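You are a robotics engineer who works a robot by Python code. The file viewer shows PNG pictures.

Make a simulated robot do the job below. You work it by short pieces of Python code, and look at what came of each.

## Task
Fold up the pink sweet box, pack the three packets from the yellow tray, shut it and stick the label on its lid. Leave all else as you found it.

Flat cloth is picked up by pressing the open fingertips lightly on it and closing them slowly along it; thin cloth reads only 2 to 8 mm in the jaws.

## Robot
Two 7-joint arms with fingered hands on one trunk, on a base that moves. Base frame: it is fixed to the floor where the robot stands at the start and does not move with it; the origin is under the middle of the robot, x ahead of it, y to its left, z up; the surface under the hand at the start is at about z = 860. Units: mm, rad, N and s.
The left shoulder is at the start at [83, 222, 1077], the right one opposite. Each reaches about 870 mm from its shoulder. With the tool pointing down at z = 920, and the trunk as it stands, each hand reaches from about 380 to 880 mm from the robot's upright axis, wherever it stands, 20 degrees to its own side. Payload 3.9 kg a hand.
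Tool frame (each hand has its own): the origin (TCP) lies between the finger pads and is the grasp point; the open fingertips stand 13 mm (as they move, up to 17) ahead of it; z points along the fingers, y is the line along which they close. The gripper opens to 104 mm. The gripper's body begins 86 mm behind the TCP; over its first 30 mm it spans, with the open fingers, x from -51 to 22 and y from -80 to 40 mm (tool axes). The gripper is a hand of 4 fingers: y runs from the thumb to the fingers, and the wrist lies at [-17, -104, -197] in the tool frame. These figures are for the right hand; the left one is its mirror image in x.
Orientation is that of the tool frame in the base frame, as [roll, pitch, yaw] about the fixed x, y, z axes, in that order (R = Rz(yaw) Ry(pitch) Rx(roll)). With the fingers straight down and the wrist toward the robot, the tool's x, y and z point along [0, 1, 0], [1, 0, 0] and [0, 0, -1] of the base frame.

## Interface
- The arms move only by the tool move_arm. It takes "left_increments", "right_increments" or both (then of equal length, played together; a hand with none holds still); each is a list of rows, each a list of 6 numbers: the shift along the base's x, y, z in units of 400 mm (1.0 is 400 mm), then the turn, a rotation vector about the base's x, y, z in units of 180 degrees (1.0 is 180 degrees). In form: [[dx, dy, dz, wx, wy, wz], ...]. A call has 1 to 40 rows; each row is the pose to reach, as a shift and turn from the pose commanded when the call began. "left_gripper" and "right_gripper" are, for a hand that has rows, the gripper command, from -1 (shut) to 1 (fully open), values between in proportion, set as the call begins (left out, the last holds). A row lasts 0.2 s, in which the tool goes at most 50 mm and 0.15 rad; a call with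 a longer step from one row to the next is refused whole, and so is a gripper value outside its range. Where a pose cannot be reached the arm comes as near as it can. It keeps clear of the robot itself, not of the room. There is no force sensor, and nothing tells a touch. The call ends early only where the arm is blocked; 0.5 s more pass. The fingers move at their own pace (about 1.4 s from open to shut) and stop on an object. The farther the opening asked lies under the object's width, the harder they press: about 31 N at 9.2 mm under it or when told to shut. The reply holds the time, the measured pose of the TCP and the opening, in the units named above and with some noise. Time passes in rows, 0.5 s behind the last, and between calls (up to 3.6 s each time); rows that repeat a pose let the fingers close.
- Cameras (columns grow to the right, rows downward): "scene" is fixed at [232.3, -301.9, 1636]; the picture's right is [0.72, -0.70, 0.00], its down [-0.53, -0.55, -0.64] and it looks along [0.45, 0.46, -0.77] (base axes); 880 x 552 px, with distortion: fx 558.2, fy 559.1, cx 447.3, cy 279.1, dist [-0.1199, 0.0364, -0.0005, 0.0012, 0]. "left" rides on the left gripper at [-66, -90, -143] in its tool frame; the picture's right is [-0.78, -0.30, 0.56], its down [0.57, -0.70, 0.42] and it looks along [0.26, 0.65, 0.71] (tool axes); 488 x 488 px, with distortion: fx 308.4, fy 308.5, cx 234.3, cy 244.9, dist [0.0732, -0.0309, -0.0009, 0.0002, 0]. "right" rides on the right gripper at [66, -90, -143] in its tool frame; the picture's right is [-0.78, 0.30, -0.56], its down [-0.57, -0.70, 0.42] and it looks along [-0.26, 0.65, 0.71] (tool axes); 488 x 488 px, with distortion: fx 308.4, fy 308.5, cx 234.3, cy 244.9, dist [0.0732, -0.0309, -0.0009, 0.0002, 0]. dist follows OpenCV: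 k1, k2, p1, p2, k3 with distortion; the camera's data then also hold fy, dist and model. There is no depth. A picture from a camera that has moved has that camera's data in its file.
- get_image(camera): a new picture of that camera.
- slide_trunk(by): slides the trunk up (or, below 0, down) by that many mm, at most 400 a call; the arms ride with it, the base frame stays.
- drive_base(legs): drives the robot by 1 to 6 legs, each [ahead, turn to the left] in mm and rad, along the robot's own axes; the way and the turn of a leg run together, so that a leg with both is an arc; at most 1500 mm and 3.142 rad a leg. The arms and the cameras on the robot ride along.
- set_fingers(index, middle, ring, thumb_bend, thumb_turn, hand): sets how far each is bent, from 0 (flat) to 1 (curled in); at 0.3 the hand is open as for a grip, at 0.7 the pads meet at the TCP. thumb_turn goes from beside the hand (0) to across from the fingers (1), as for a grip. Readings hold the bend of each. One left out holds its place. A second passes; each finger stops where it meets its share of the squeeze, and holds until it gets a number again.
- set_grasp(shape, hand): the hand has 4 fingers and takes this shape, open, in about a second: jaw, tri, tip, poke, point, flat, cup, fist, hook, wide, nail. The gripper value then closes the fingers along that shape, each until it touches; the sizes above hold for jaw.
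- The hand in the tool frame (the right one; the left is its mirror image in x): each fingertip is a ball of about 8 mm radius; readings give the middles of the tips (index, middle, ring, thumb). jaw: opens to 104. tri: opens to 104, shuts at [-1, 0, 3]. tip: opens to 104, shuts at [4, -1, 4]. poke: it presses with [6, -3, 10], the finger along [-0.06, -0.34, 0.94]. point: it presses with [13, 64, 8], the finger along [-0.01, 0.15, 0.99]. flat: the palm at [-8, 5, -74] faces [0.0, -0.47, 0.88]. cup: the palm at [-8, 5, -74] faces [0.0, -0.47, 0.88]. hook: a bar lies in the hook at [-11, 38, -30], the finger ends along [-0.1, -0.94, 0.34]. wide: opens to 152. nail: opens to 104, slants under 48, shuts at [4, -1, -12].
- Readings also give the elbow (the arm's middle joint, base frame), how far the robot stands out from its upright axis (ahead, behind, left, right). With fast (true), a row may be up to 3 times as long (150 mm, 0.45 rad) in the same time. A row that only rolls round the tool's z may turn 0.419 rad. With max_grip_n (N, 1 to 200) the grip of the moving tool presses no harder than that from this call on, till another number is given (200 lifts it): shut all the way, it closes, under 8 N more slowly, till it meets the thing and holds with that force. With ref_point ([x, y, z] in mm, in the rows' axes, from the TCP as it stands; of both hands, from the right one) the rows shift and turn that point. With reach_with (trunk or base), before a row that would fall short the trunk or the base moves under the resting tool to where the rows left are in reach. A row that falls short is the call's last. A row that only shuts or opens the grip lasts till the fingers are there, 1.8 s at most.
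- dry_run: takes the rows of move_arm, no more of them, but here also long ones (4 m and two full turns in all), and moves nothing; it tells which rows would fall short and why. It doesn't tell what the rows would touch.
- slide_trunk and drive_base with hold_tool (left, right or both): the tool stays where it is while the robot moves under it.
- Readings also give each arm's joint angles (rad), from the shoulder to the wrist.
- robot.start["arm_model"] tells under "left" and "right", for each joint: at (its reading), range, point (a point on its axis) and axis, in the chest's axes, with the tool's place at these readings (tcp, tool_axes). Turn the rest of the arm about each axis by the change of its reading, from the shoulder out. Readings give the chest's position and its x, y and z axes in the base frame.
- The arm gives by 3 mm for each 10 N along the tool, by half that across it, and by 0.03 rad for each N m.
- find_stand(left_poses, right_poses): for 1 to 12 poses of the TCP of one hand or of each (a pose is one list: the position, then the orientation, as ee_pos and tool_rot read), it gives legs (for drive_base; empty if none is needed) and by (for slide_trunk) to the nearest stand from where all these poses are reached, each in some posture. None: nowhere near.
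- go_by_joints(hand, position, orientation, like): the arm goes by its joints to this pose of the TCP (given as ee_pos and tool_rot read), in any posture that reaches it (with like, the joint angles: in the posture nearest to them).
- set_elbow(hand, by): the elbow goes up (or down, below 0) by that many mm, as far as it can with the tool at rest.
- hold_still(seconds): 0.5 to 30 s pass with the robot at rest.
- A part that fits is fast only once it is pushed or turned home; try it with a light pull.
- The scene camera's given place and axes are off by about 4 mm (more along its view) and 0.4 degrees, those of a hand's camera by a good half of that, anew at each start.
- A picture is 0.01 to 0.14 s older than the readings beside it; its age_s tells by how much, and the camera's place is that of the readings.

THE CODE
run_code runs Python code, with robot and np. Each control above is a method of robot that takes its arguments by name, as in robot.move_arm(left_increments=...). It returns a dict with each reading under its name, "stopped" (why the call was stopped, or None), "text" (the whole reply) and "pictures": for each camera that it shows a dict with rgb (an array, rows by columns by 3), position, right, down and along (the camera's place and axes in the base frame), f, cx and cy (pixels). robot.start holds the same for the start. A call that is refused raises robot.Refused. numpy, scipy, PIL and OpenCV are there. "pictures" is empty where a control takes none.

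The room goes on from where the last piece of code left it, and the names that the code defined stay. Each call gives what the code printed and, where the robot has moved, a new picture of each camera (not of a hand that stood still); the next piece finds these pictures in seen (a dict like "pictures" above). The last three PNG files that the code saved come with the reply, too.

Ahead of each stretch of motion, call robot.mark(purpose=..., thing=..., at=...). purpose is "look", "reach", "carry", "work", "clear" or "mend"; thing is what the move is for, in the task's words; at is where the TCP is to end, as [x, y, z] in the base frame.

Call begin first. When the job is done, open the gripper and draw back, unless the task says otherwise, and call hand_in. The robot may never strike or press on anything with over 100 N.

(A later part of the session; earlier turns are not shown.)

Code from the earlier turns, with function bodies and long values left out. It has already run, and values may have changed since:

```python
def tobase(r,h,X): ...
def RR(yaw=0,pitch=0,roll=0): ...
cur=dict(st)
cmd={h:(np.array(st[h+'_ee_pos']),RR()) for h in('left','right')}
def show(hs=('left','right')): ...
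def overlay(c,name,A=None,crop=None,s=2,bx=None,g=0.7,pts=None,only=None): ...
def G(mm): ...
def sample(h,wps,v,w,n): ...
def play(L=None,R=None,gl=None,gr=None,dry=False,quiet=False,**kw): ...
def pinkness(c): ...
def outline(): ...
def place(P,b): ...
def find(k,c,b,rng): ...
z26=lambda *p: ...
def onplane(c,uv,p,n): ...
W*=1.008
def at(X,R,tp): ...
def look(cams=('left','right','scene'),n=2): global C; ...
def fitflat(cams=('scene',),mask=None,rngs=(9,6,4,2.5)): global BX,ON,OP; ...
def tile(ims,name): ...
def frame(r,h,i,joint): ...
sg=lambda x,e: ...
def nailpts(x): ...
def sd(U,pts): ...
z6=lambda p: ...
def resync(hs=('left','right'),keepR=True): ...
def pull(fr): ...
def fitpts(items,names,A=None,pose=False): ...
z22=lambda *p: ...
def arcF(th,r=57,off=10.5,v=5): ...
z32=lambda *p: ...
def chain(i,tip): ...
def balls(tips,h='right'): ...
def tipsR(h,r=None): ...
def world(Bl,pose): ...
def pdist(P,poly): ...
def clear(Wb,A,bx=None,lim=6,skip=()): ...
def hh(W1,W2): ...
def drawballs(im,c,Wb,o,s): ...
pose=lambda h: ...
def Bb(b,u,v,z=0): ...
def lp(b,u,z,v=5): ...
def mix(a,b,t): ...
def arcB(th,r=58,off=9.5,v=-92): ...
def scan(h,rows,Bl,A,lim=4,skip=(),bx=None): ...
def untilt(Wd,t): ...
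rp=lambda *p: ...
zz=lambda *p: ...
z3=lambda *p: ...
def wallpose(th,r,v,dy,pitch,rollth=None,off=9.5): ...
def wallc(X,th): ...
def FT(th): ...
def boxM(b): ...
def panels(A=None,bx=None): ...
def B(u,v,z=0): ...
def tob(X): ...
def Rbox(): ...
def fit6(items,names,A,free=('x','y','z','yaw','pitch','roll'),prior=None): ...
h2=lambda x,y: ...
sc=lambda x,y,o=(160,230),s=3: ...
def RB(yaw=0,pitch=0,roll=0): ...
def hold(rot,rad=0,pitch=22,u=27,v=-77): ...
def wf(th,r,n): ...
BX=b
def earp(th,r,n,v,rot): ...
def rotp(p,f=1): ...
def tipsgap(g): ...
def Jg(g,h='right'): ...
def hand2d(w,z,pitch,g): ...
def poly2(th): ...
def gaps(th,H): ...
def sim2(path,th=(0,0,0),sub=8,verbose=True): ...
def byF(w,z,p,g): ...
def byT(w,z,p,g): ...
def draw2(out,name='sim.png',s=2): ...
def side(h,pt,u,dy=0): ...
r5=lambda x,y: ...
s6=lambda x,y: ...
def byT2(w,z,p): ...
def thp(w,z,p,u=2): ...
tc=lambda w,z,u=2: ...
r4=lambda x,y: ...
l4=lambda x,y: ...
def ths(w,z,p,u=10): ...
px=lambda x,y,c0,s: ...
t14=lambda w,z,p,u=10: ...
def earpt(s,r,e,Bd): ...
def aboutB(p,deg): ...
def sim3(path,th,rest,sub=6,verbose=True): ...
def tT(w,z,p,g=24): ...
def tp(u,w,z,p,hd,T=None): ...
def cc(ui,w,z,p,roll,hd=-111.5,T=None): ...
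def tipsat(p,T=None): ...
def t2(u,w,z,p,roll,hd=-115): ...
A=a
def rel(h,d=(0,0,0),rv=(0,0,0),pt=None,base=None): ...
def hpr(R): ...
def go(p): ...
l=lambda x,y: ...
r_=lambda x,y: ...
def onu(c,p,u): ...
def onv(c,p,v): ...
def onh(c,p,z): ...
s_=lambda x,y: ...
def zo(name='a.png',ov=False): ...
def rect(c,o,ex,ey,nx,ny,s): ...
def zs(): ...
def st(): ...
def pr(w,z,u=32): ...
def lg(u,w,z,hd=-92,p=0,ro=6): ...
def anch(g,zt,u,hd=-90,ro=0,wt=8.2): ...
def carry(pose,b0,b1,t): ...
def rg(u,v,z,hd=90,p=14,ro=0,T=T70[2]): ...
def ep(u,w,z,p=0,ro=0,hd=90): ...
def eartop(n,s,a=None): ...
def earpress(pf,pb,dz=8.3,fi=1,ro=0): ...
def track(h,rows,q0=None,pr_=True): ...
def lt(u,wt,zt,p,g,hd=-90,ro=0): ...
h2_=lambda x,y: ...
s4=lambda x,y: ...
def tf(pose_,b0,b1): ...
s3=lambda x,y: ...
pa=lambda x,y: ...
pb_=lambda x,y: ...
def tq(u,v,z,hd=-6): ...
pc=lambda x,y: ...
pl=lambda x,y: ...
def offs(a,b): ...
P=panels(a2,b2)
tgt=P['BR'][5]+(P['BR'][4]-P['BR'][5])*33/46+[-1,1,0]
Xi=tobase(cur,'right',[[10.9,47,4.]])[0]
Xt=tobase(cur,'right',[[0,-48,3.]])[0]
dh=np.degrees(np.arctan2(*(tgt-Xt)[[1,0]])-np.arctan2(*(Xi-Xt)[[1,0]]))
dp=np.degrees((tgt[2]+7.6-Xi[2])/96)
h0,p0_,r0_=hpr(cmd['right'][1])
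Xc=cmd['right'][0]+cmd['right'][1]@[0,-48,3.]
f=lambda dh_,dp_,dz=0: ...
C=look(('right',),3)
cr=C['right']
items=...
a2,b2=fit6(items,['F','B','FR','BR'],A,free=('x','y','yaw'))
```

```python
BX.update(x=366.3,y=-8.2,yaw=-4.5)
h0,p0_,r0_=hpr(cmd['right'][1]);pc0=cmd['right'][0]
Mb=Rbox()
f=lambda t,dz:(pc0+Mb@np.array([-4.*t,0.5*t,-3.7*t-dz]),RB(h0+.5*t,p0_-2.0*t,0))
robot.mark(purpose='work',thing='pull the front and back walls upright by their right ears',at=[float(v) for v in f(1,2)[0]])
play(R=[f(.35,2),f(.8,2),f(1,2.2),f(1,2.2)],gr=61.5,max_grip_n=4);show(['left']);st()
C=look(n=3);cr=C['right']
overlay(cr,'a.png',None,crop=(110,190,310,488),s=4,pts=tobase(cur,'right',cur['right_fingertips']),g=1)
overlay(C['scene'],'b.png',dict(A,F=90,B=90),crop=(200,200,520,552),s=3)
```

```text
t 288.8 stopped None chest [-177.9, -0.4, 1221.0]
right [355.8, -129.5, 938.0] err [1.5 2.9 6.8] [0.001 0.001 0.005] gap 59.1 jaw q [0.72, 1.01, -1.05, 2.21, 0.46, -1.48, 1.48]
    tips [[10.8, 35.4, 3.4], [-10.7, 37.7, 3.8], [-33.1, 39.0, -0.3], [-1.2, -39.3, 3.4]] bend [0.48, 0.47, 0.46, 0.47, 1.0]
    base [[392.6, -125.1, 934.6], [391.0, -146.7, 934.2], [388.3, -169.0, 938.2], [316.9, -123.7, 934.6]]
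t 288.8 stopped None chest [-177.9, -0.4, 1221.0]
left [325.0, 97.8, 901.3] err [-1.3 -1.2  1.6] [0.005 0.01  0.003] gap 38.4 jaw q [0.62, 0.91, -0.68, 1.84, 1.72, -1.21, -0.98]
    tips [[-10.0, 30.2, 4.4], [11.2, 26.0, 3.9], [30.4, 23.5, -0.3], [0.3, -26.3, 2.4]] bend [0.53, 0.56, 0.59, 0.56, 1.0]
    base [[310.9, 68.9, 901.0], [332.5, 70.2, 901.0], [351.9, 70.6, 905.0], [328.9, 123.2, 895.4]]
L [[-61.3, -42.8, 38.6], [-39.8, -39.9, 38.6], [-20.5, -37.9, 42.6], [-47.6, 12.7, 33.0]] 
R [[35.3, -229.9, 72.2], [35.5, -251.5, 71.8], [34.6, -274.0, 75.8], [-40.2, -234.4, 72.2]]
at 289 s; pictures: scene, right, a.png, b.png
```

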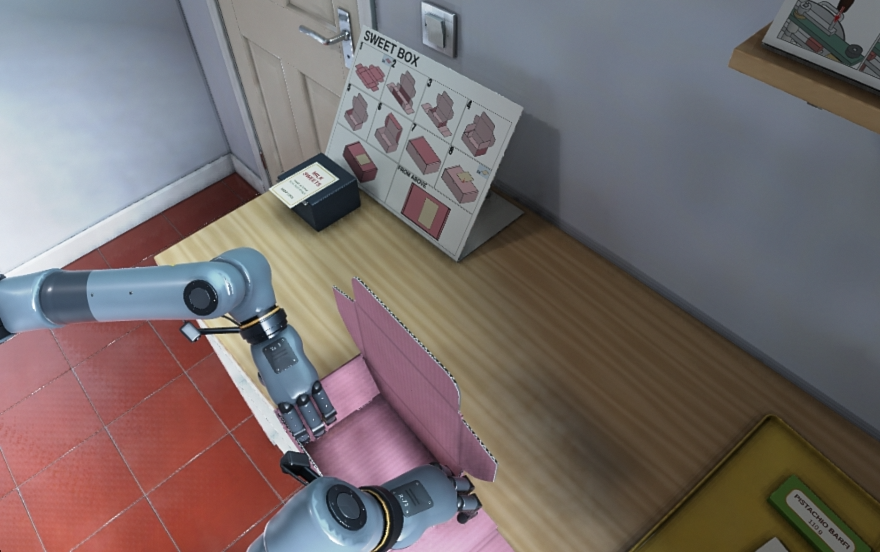

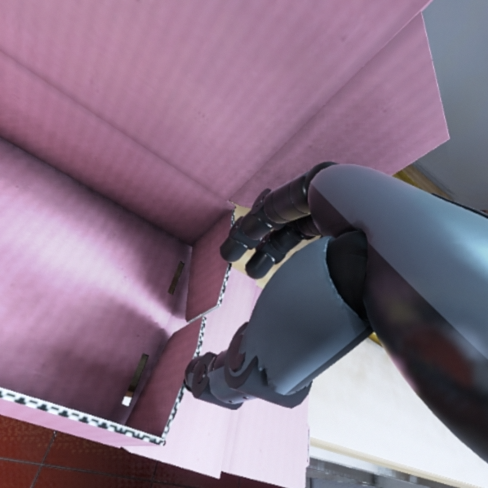

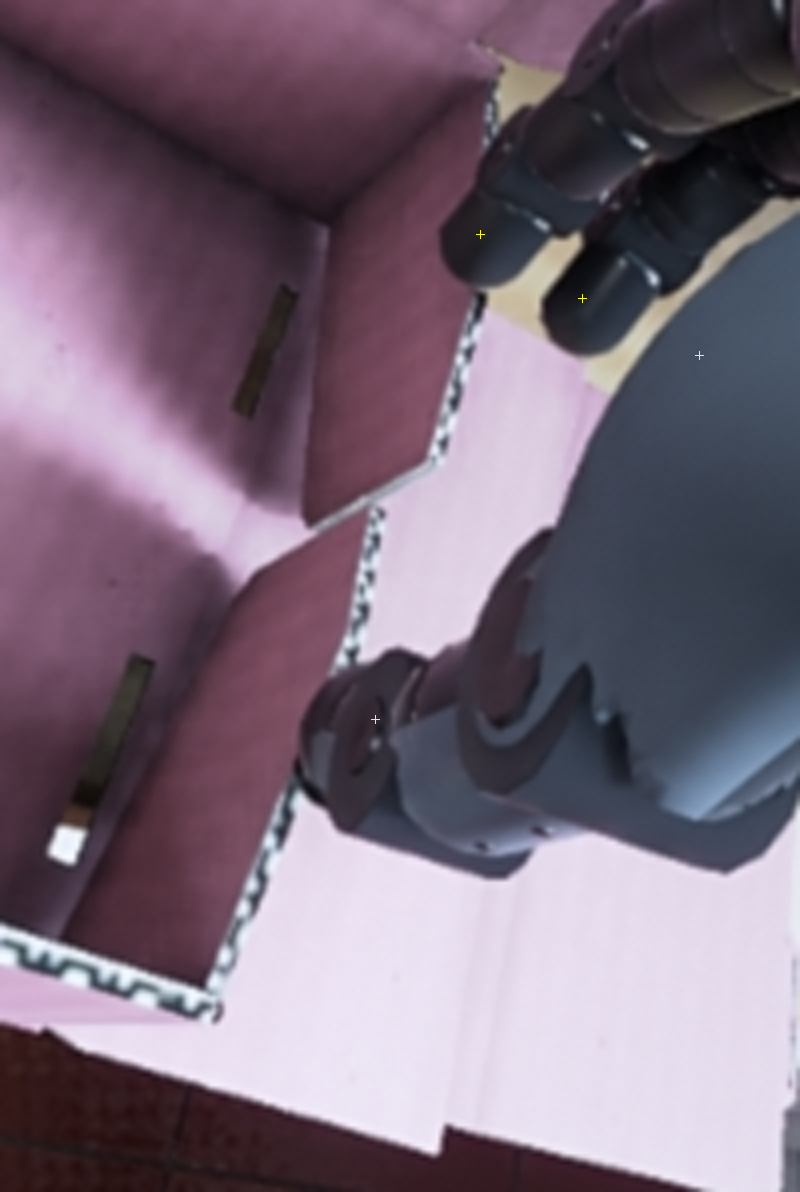

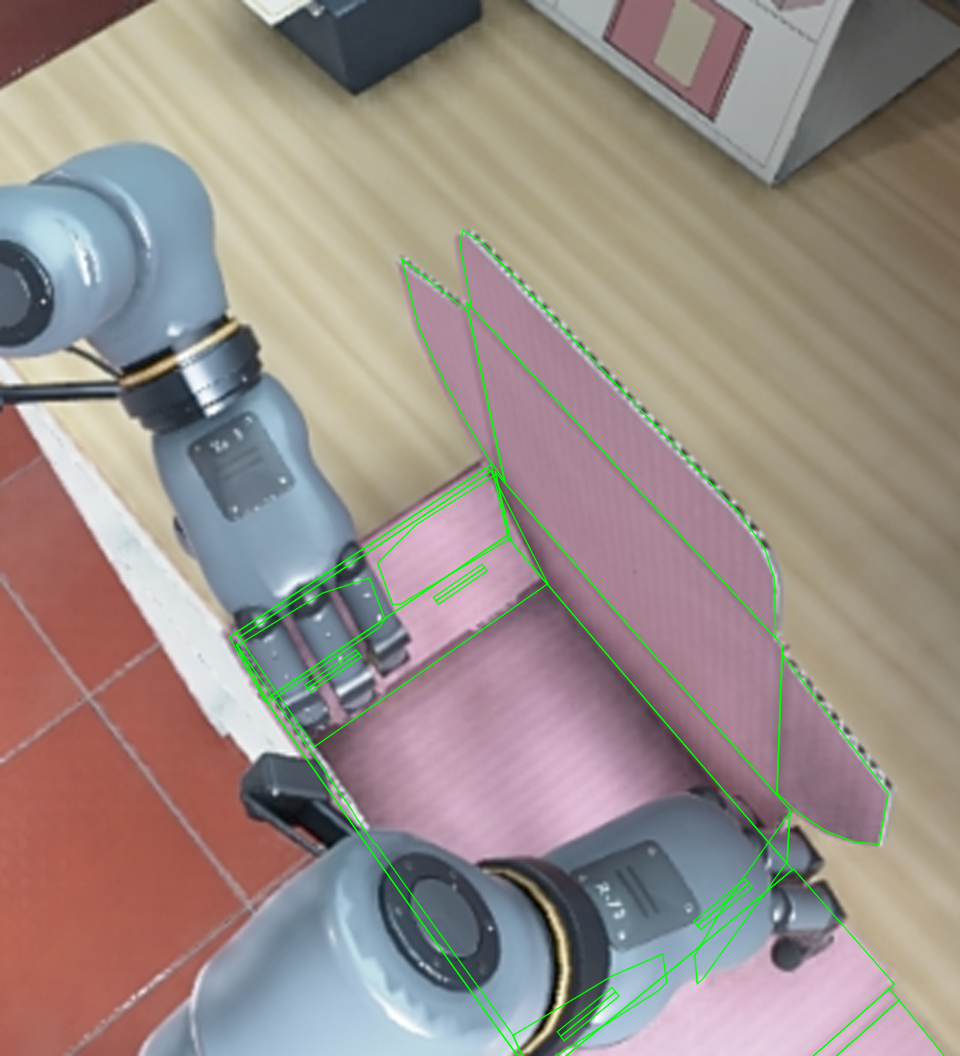

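```python
cl=C['left'];A.update(F=90.3,B=90.3,FR=84.,BR=82.)
overlay(cl,'a.png',None,crop=(170,190,330,370),s=6,g=.55)
overlay(cl,'b.png',None,crop=(0,340,180,480),s=6,g=.55)
items=[(cr,'BR',5,pc(493,82)),(cr,'BR',3,pc(436,462)),(cr,'BR',2,pc(313,527)),(cr,'FR',3,pc(375,511)),(cr,'FR',5,pc(218,993)),(cr,'BR',0,pc(329,224)),(cr,'FR',2,pc(255,574)),(cr,'R1',1,pc(441,1154))]
a2,b2=fit6(items,['F','B','FR','BR'],A,free=('x','y','yaw'));offs(a2,b2)
```

```text
{'F': 93.1, 'B': 88.4, 'FR': 81.9, 'BR': 77.2} {'x': 364.7, 'y': -8.3, 'z': 862.4, 'yaw': -4.1, 'pitch': 0.0, 'roll': 0.0} res [1.7 0.2 2.1 1.1 0.3 1.2 1.6 2. ]
FR s 24.0 inward -2.3 above 9.6
BR s 27.3 inward 1.1 above 6.6
at 289 s; pictures: a.png, b.png
```

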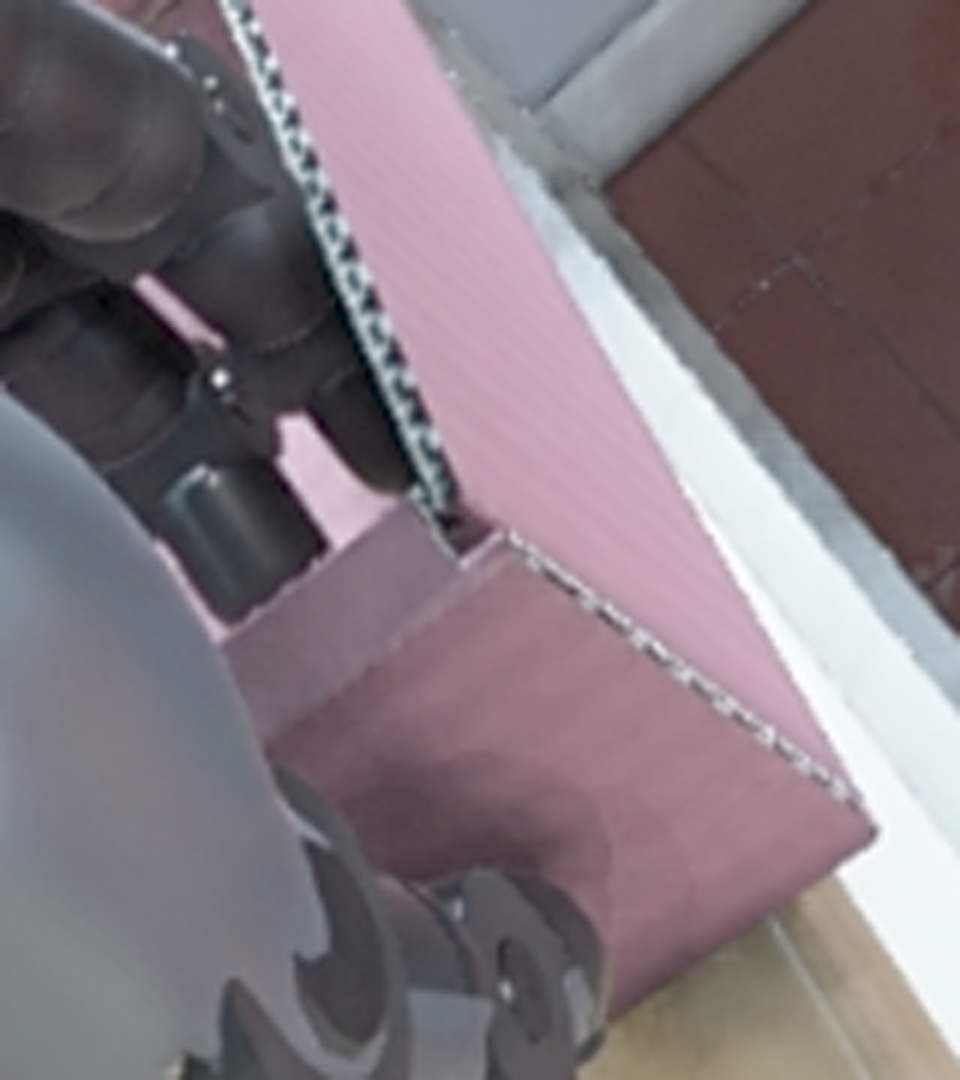

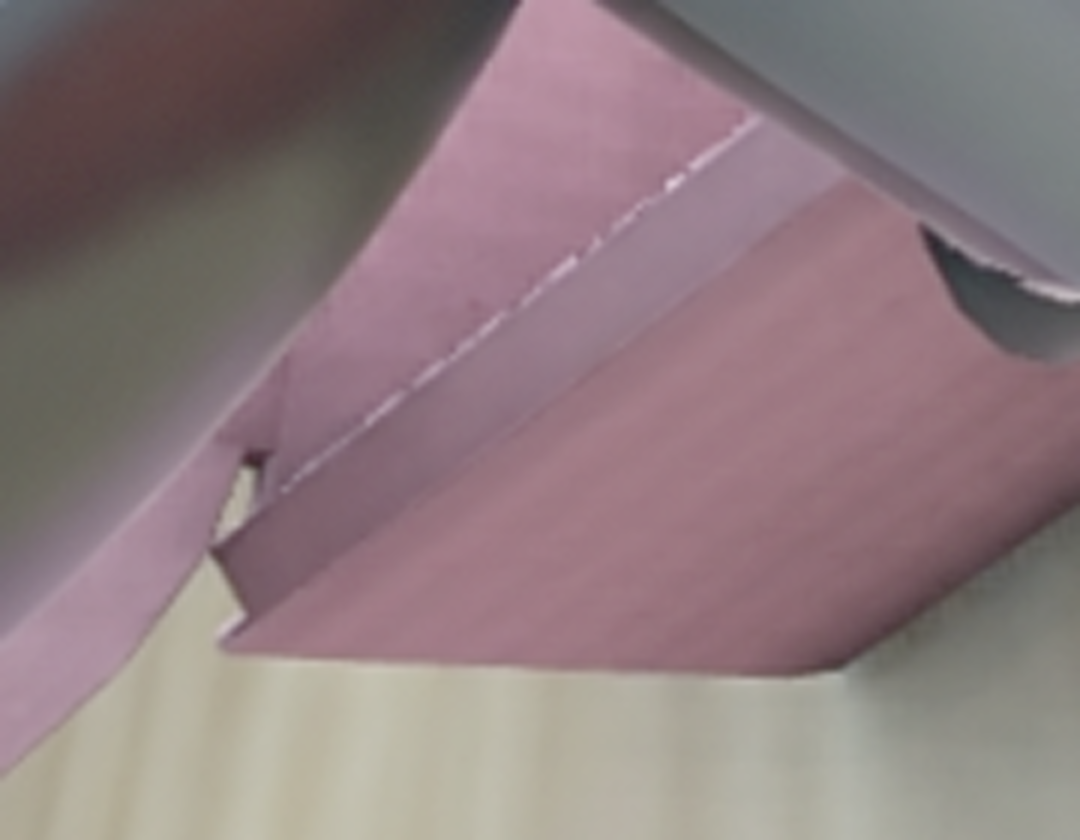

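```python
qa=lambda x,y:px(x,y,(170,190),6);qb=lambda x,y:px(x,y,(0,340),6);cs=C['scene']
items=[(cl,'L1',0,qa(872,828)),(cl,'L1',3,qb(835,668)),(cl,'L1',1,qa(503,535)),(cl,'L1',2,qb(222,645)),(cl,'L2',0,qa(460,560)),(cl,'L2',1,qa(415,495)),(cl,'L2',2,qb(212,550)),(cl,'L2',3,qb(247,615))]
a,b=fit6(items,['L1','L2'],dict(A,L1=87.,L2=50.),free=('x','y','yaw'))
M,t=boxM(b);print(((tobase(cur,'left',cur['left_fingertips'])-t)@M-[0,W,0]).round(1).tolist())
print(panels(a,b)['L1'].round(1),panels(A,BX)['L1'].round(1))
```

```text
{'L1': 86.9, 'L2': 54.0} {'x': 366.8, 'y': -7.9, 'z': 862.4, 'yaw': -4.1, 'pitch': 0.0, 'roll': 0.0} res [1.3 0.5 1.6 1.3 0.5 1.  0.9 1. ]
[[-61.3, -42.7, 38.6], [-39.8, -39.9, 38.6], [-20.5, -38.1, 42.6], [-47.3, 12.7, 33.0]]
[[300.9 112.5 862.4]
 [301.2 116.3 931.3]
 [449.6 105.7 931.3]
 [449.3 101.9 862.4]] [[301.2 112.7 862.4]
 [301.2 113.3 931.4]
 [449.6 101.6 931.4]
 [449.5 101.  862.4]]
at 289 s; pictures: none, as the robot has not moved
```

```python
BX.update(x=366.5,y=-8.1,yaw=-4.2);A.update(L1=87.,L2=54.,L3=88.)
def lw(u,lean,a,p,g,hd=-90,ro=0,n=9.5):
    "thumb ball on the outer face of the left wall leaning out by lean, a along the wall"
    e=np.radians(lean);return lt(u,a*np.sin(e)+n*np.cos(e),a*np.cos(e)-n*np.sin(e),p,g,hd,ro)
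print(tob(cmd['left'][0]+cmd['left'][1]@tipsgap(44)[3])-[0,W,0],hpr(cmd['left'][1]))
wp=[lw(-42,5,42,16,42),lw(-32,8,52,30,42),lw(-18,11,60,45,42),lw(-8,12,65,58,42)]
rows=sample('left',wp,12,.11,9)
for p in rows: print((tob(p[0]+(tipsgap(42)*[-1,1,1])@p[1].T)-[0,W,0])[[1,3]].round(1).tolist())
scan('left',rows,Jg(42,'left'),dict(A,L1=78.,L2=43.,L3=75.),skip=('L1','FL','BL'),lim=6)
if play(L=rows,dry=True):
    robot.mark(purpose='reach',thing="top crease of the sweet box's left wall",at=[float(v) for v in rows[-1][0]])
    play(L=rows,max_grip_n=200);show(['right']);st()
    C=look(n=3);A.update(L1=78.,L2=43.,L3=75.)
    overlay(C['scene'],'a.png',A,crop=(230,300,430,500),s=5,only=['L1','L2','L3','F','B']);overlay(C['left'],'b.png',A,s=2,only=['L1','L2','L3','F'],g=.55)
    overlay(C['right'],'c.png',None,crop=(110,190,310,488),s=3,g=1)
```

```text
[[-45.8    19.084  30.   ]] (np.float64(-93.79999999999997), np.float64(8.00000000000001), np.float64(1.0000000000000013))
[[-33.9, -44.1, 48.7], [-43.4, 15.0, 37.0]]
[[-29.3, -43.7, 59.5], [-40.3, 13.9, 42.5]]
[[-25.2, -40.2, 68.7], [-36.2, 15.4, 46.2]]
[[-21.2, -36.5, 77.9], [-32.2, 16.6, 50.0]]
[[-16.0, -31.8, 85.5], [-27.0, 18.3, 52.5]]
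[[-10.7, -26.8, 92.9], [-21.7, 19.8, 55.1]]
[[-5.7, -21.6, 99.8], [-16.7, 21.1, 57.6]]
[[-1.3, -16.2, 105.7], [-12.3, 22.0, 59.5]]
[[3.0, -10.7, 111.4], [-8.0, 22.8, 61.6]]
left 0 {'L2': ('thumb1', 5.5), 'L3': ('ring2', -8.3)}
left 1 {'L3': ('indexT', -7.3)}
left 2 {'L3': ('middleT', 0.7)}
left 3 {'L2': ('thumb2', 5.5)}
left 4 {'L2': ('thumb2', 5.4)}
left 5 {'L2': ('thumbT', 4.1)}
left 6 {'L2': ('thumbT', 2.6)}
left 7 {'L2': ('thumbT', 1.7)}
left 8 {'L2': ('thumbT', 0.9)}
every row is in reach
t 291.7 stopped None chest [-177.8, -0.5, 1221.4]
left [367.6, 116.3, 951.3] err [-0.  -0.5 -0.1] [ 0.004  0.012 -0.004] gap 44.1 jaw q [0.5, 0.63, -0.26, 1.25, 2.36, -1.49, -1.5]
    tips [[-9.1, 29.6, 3.7], [11.5, 31.0, 4.8], [32.1, 29.9, -0.4], [-0.1, -31.2, 2.9]] bend [0.54, 0.53, 0.53, 0.52, 1.0]
    base [[357.4, 98.1, 974.5], [377.8, 94.9, 974.9], [398.7, 98.3, 976.4], [368.3, 130.4, 923.3]]
t 291.7 stopped None chest [-177.8, -0.5, 1221.4]
right [356.2, -129.8, 938.1] err [1.9 2.6 6.9] [ 0.001 -0.004 -0.   ] gap 59.8 jaw q [0.72, 1.01, -1.05, 2.21, 0.46, -1.48, 1.48]
    tips [[10.7, 36.8, 4.3], [-10.7, 37.7, 3.8], [-33.1, 39.0, -0.3], [0.5, -39.3, 3.9]] bend [0.48, 0.46, 0.46, 0.47, 1.0]
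    base [[394.4, -126.0, 934.0], [391.3, -147.2, 934.5], [388.5, -169.4, 938.5], [317.7, -122.2, 934.0]]
L [[-16.9, -10.1, 112.1], [3.7, -11.9, 112.5], [24.3, -6.9, 114.0], [-8.4, 22.9, 60.9]] 
R [[36.4, -230.9, 71.6], [35.0, -252.3, 72.1], [33.8, -274.7, 76.1], [-40.4, -232.7, 71.6]]
at 292 s; pictures: scene, left, a.png, b.png, c.png
```

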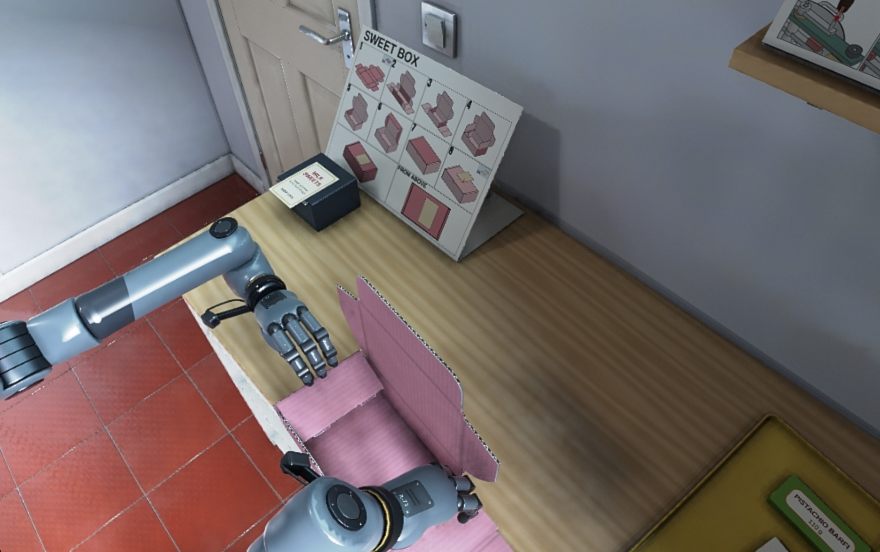

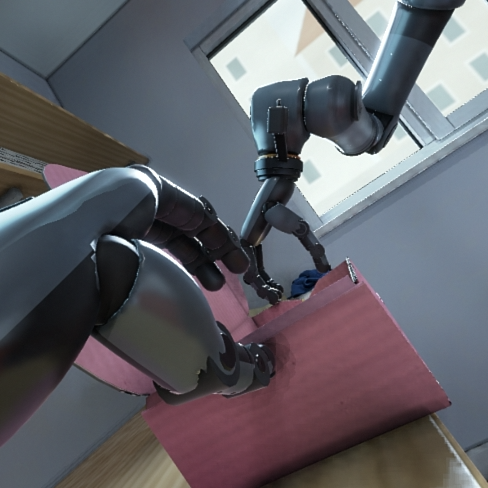

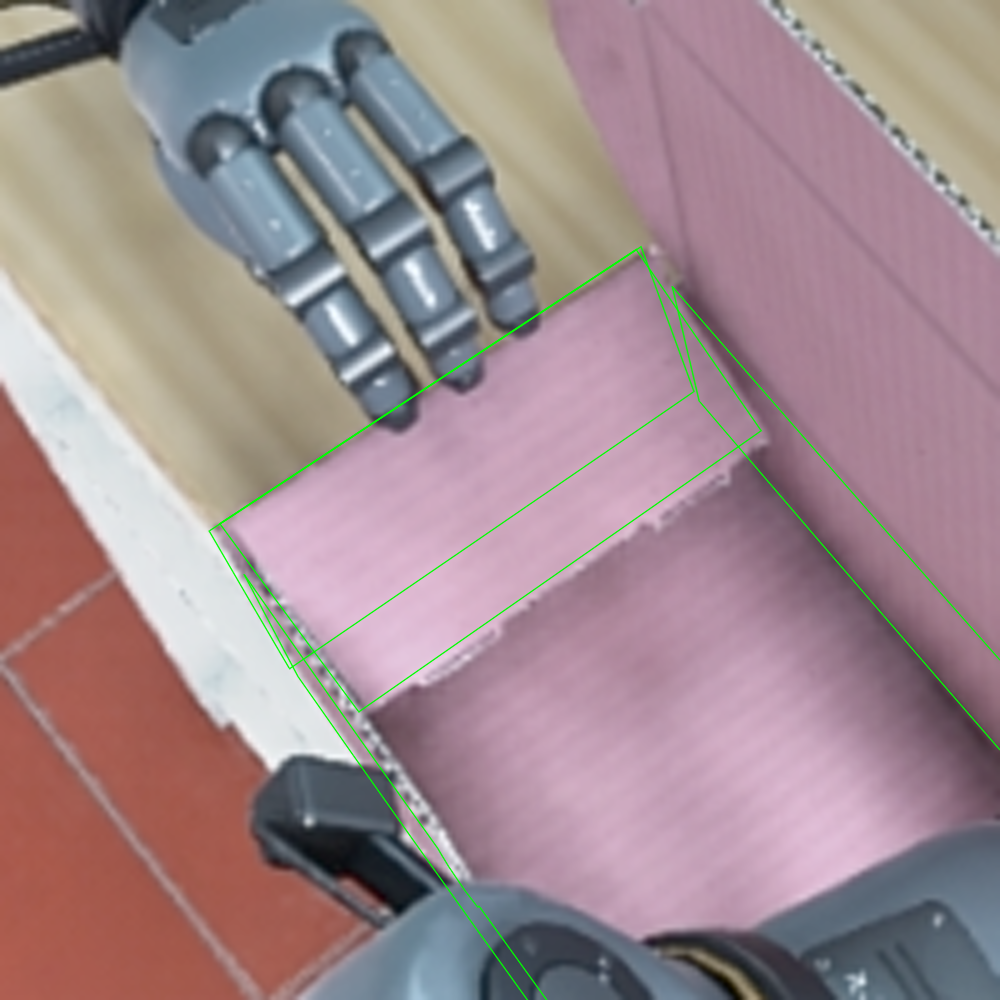

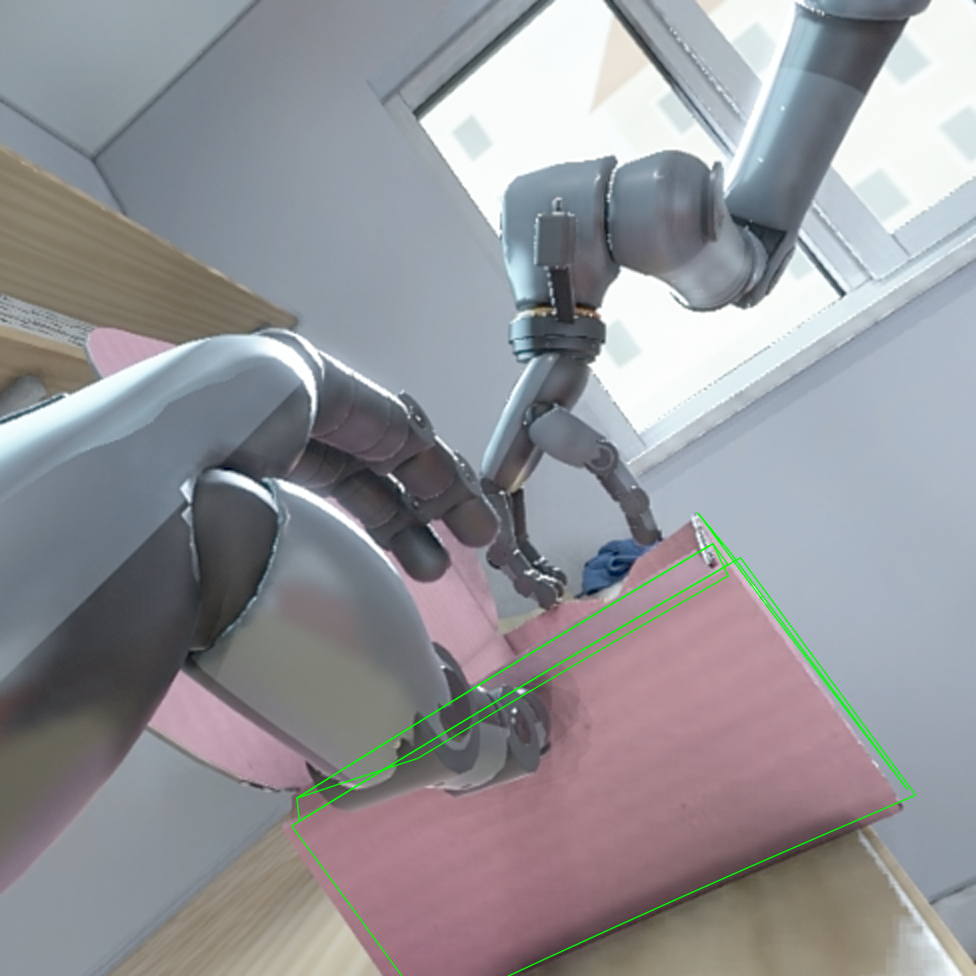

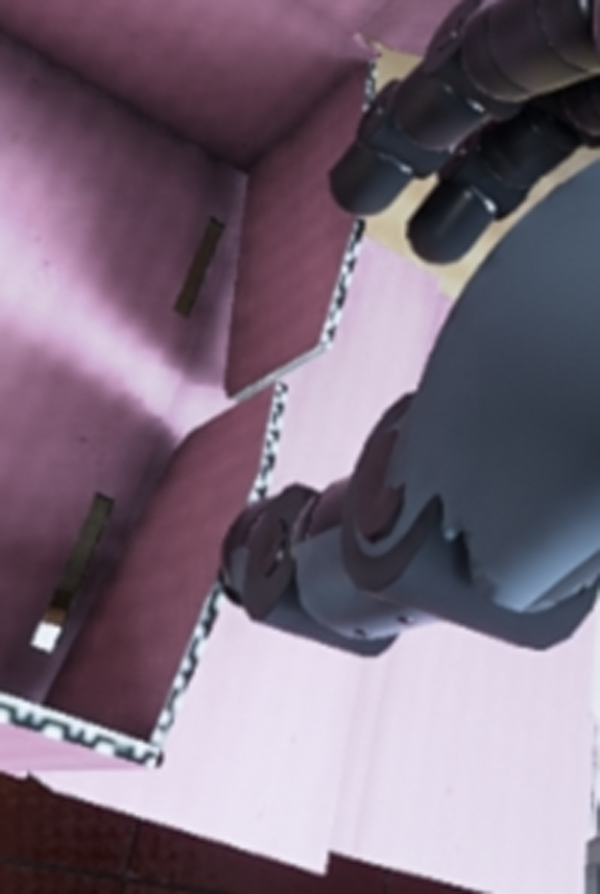

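```python
P0=cmd['left'];P1=lw(-8,12,67.5,58,8)
rows=[(P0[0]+(P1[0]-P0[0])*t+[0,0,dz],P1[1]) for t,dz in((.4,-2),(.8,-3),(1,-1.5),(1,0))]
play(L=rows,gl=8);st()
e=np.radians(12);TL_=tob(tobase(cur,'left',cur['left_fingertips']))-[0,W,0]
def wn(T,lean): e=np.radians(lean);return np.c_[T[:,1]*np.cos(e)-T[:,2]*np.sin(e),T[:,1]*np.sin(e)+T[:,2]*np.cos(e)].round(1).tolist()
print('n,a',wn(TL_,12))
C=look(n=3)
overlay(C['scene'],'a.png',A,crop=(230,300,430,500),s=5,only=['L1','L2','L3']);overlay(C['left'],'b.png',None,crop=(140,220,400,420),s=4,g=.55)
```

```text
t 293.0 stopped None chest [-177.9, -0.5, 1221.4]
left [368.0, 126.5, 939.1] err [-0.4 -0.2  0.3] [ 0.004  0.012 -0.002] gap 12.1 jaw q [0.5, 0.62, -0.26, 1.19, 2.35, -1.53, -1.54]
    tips [[-8.5, 11.9, 3.3], [10.8, 11.0, 3.2], [31.3, 11.9, -0.3], [0.2, -9.8, 1.3]] bend [0.68, 0.68, 0.67, 0.64, 1.0]
    base [[358.9, 118.0, 947.5], [378.2, 117.1, 946.6], [398.9, 118.1, 949.0], [368.4, 130.6, 930.1]]
L [[-16.8, 9.8, 85.1], [2.5, 10.4, 84.2], [23.0, 12.8, 86.6], [-8.3, 23.1, 67.7]] 
R [[36.3, -230.9, 71.6], [34.9, -252.3, 72.1], [33.7, -274.7, 76.1], [-40.4, -232.7, 71.6]]
n,a [[-8.1, 85.3], [-7.3, 84.5], [-5.5, 87.4], [8.5, 71.0]]
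at 293 s; pictures: scene, left, a.png, b.png
```

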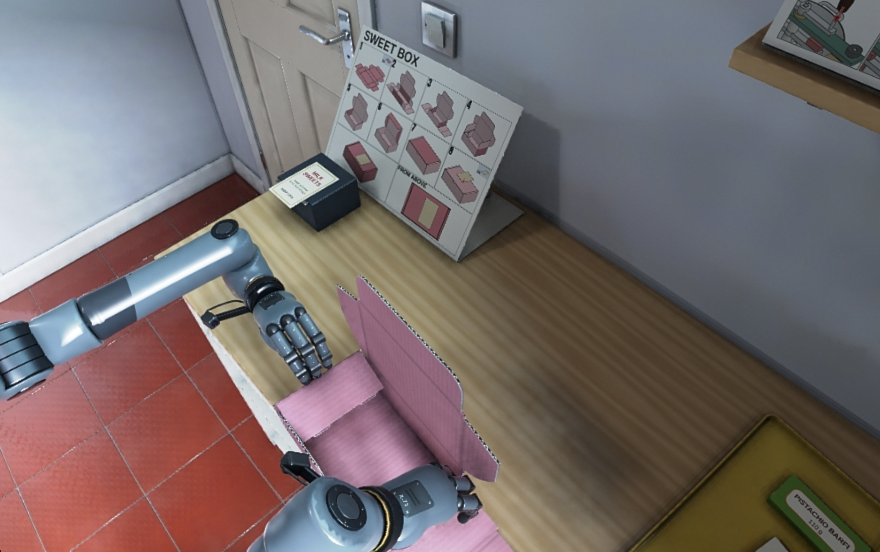

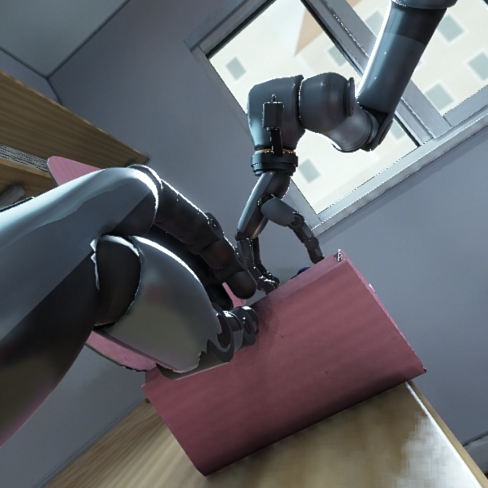

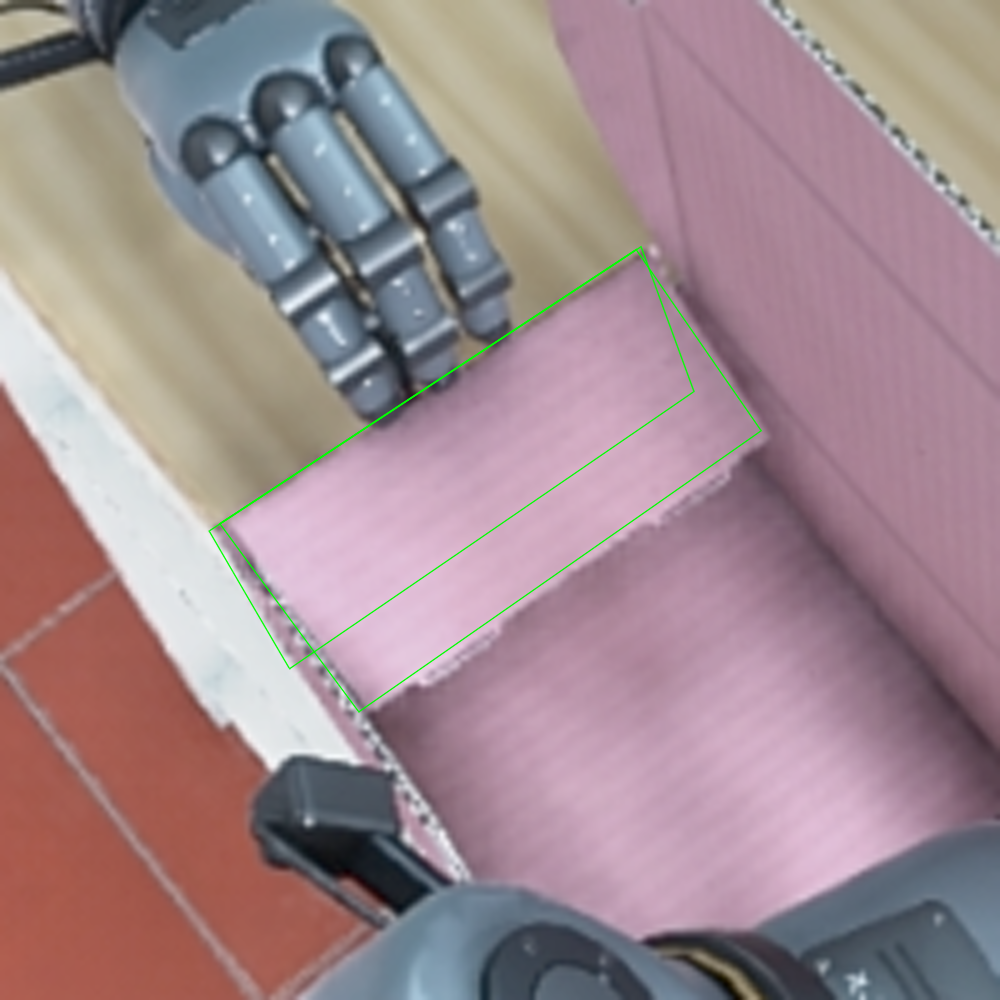

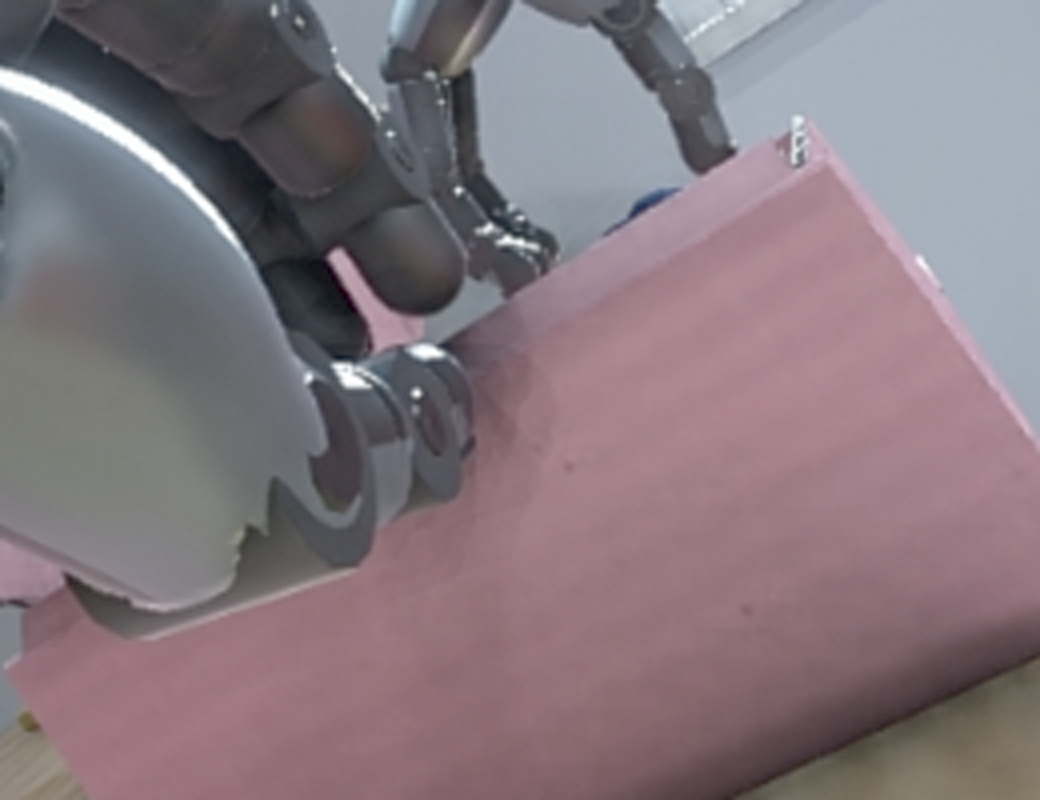

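```python
dW=Rbox()@np.array([0,-np.sin(np.radians(11)),-np.cos(np.radians(11))]);Pp=cmd['left']
robot.mark(purpose='work',thing="crease the top fold of the sweet box's left wall",at=[float(v) for v in Pp[0]+dW*22])
play(L=[(Pp[0]+dW*d,Pp[1]) for d in(3,6,9,12)]);show(['right']);st()
TL_=tob(tobase(cur,'left',cur['left_fingertips']))-[0,W,0];print('n,a',wn(TL_,12))
C=look(n=3)
overlay(C['scene'],'a.png',A,crop=(230,300,430,500),s=5,only=['L1','L2','L3']);overlay(C['left'],'b.png',None,crop=(140,200,400,400),s=4,g=.55)
```

```text
t 294.3 stopped None chest [-178.1, -0.2, 1222.6]
left [368.0, 124.9, 931.3] err [-0.2  0.5  4.3] [ 0.001  0.008 -0.006] gap 7.4 jaw q [0.52, 0.62, -0.28, 1.15, 2.36, -1.54, -1.57]
    tips [[-8.5, 13.2, 4.2], [11.6, 13.5, 3.7], [30.7, 13.4, 0.4], [0.2, -13.8, 3.5]] bend [0.65, 0.66, 0.67, 0.68, 1.0]
    base [[358.8, 115.0, 940.3], [378.8, 113.7, 940.7], [398.1, 115.0, 942.2], [368.4, 129.2, 917.7]]
t 294.3 stopped None chest [-178.1, -0.2, 1222.6]
right [355.5, -129.7, 938.1] err [1.2 2.7 6.9] [-0.001 -0.004 -0.   ] gap 59.8 jaw q [0.72, 1.01, -1.05, 2.2, 0.45, -1.48, 1.48]
    tips [[10.7, 36.8, 4.3], [-10.7, 37.7, 3.8], [-33.1, 39.0, -0.3], [0.5, -39.3, 3.9]] bend [0.47, 0.46, 0.46, 0.47, 1.0]
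    base [[393.7, -125.9, 934.0], [390.6, -147.1, 934.5], [387.8, -169.3, 938.6], [317.0, -122.1, 934.0]]
L [[-16.7, 6.8, 77.9], [3.4, 7.0, 78.3], [22.5, 9.7, 79.8], [-8.1, 21.7, 55.3]] 
R [[35.7, -230.9, 71.6], [34.3, -252.2, 72.1], [33.1, -274.6, 76.2], [-41.1, -232.7, 71.6]]
n,a [[-9.6, 77.6], [-9.4, 78.0], [-7.1, 80.1], [9.7, 58.6]]
at 294 s; pictures: scene, left, a.png, b.png
```

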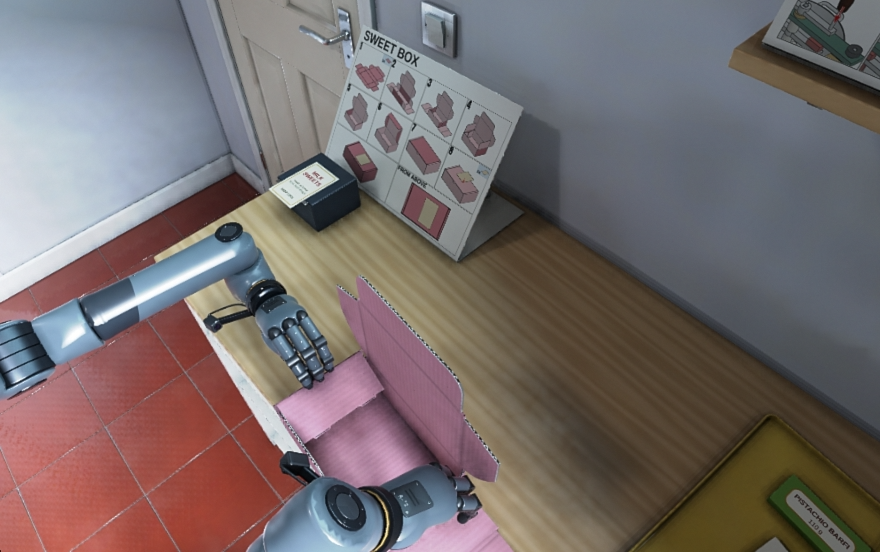

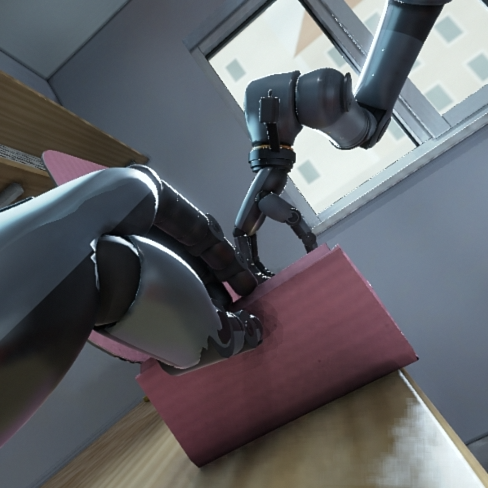

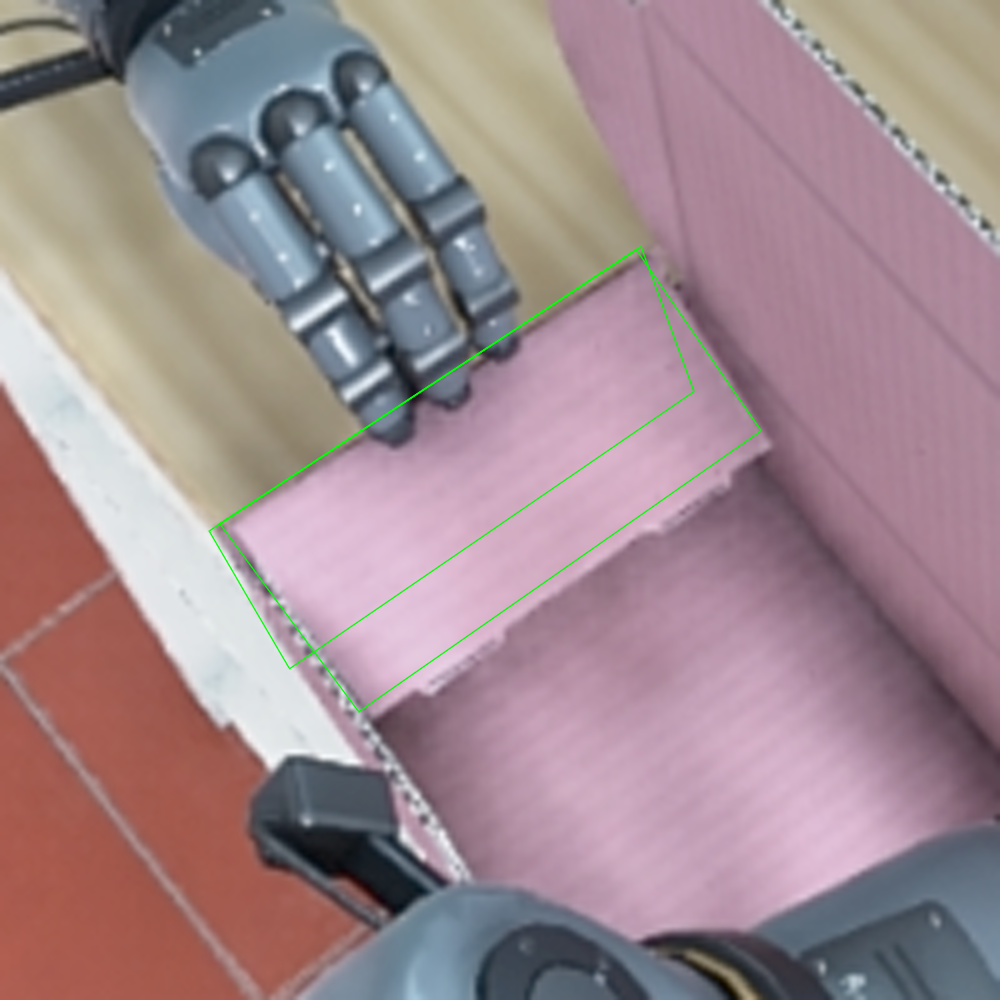

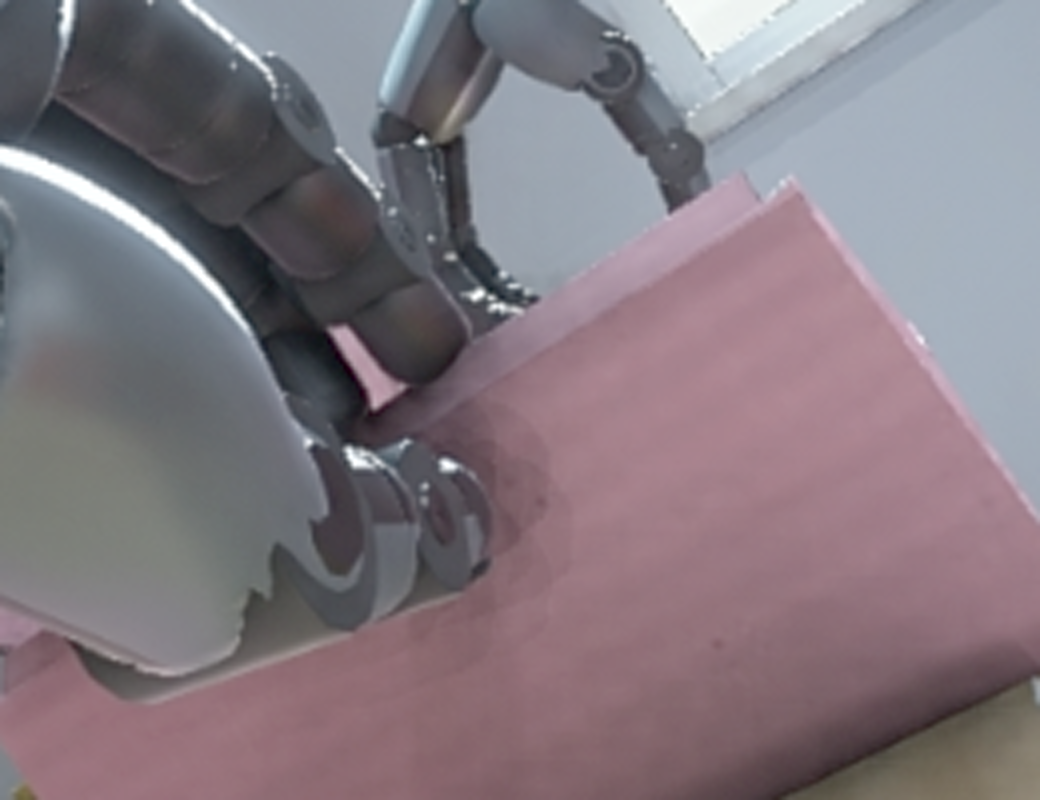

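```python
play(L=[(Pp[0]+dW*d,Pp[1]) for d in(16,20,23)]);show(['right']);st()
TL_=tob(tobase(cur,'left',cur['left_fingertips']))-[0,W,0];print('n,a',wn(TL_,12))
C=look(n=3)
overlay(C['scene'],'a.png',A,crop=(230,300,430,500),s=5,only=['L1','L2','L3']);overlay(C['left'],'b.png',None,crop=(140,200,400,400),s=4,g=.55)
```

```text
t 295.4 stopped None chest [-180.5, -0.2, 1222.3]
left [368.3, 125.2, 927.1] err [ 0.2  2.9 10.9] [-0.01  -0.001 -0.001] gap 7.3 jaw q [0.52, 0.6, -0.27, 1.12, 2.36, -1.55, -1.59]
    tips [[-7.3, 14.6, 4.6], [10.3, 14.9, 5.5], [31.1, 14.7, 0.7], [0.2, -13.8, 3.5]] bend [0.63, 0.64, 0.66, 0.68, 1.0]
    base [[360.1, 114.2, 937.1], [377.6, 112.0, 937.0], [398.7, 114.7, 939.3], [368.8, 129.4, 913.5]]
t 295.4 stopped None chest [-180.5, -0.2, 1222.3]
right [353.8, -131.3, 937.5] err [-0.5  1.1  6.3] [ 0.002 -0.002 -0.   ] gap 59.5 jaw q [0.72, 1.01, -1.05, 2.2, 0.45, -1.48, 1.48]
    tips [[9.6, 37.4, 3.5], [-10.7, 37.7, 3.8], [-33.1, 39.0, -0.3], [0.3, -37.9, 3.1]] bend [0.47, 0.46, 0.46, 0.47, 1.0]
    base [[392.3, -128.7, 934.1], [388.9, -148.7, 933.8], [386.1, -170.9, 937.8], [316.6, -124.1, 934.3]]
L [[-15.3, 6.1, 74.7], [2.3, 5.2, 74.6], [23.1, 9.4, 76.9], [-7.7, 21.9, 51.1]] 
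R [[34.6, -233.7, 71.7], [32.7, -253.9, 71.4], [31.5, -276.4, 75.4], [-41.3, -234.8, 71.9]]
n,a [[-9.6, 74.3], [-10.4, 74.0], [-6.8, 77.2], [10.8, 54.5]]
at 296 s; pictures: scene, left, a.png, b.png
```

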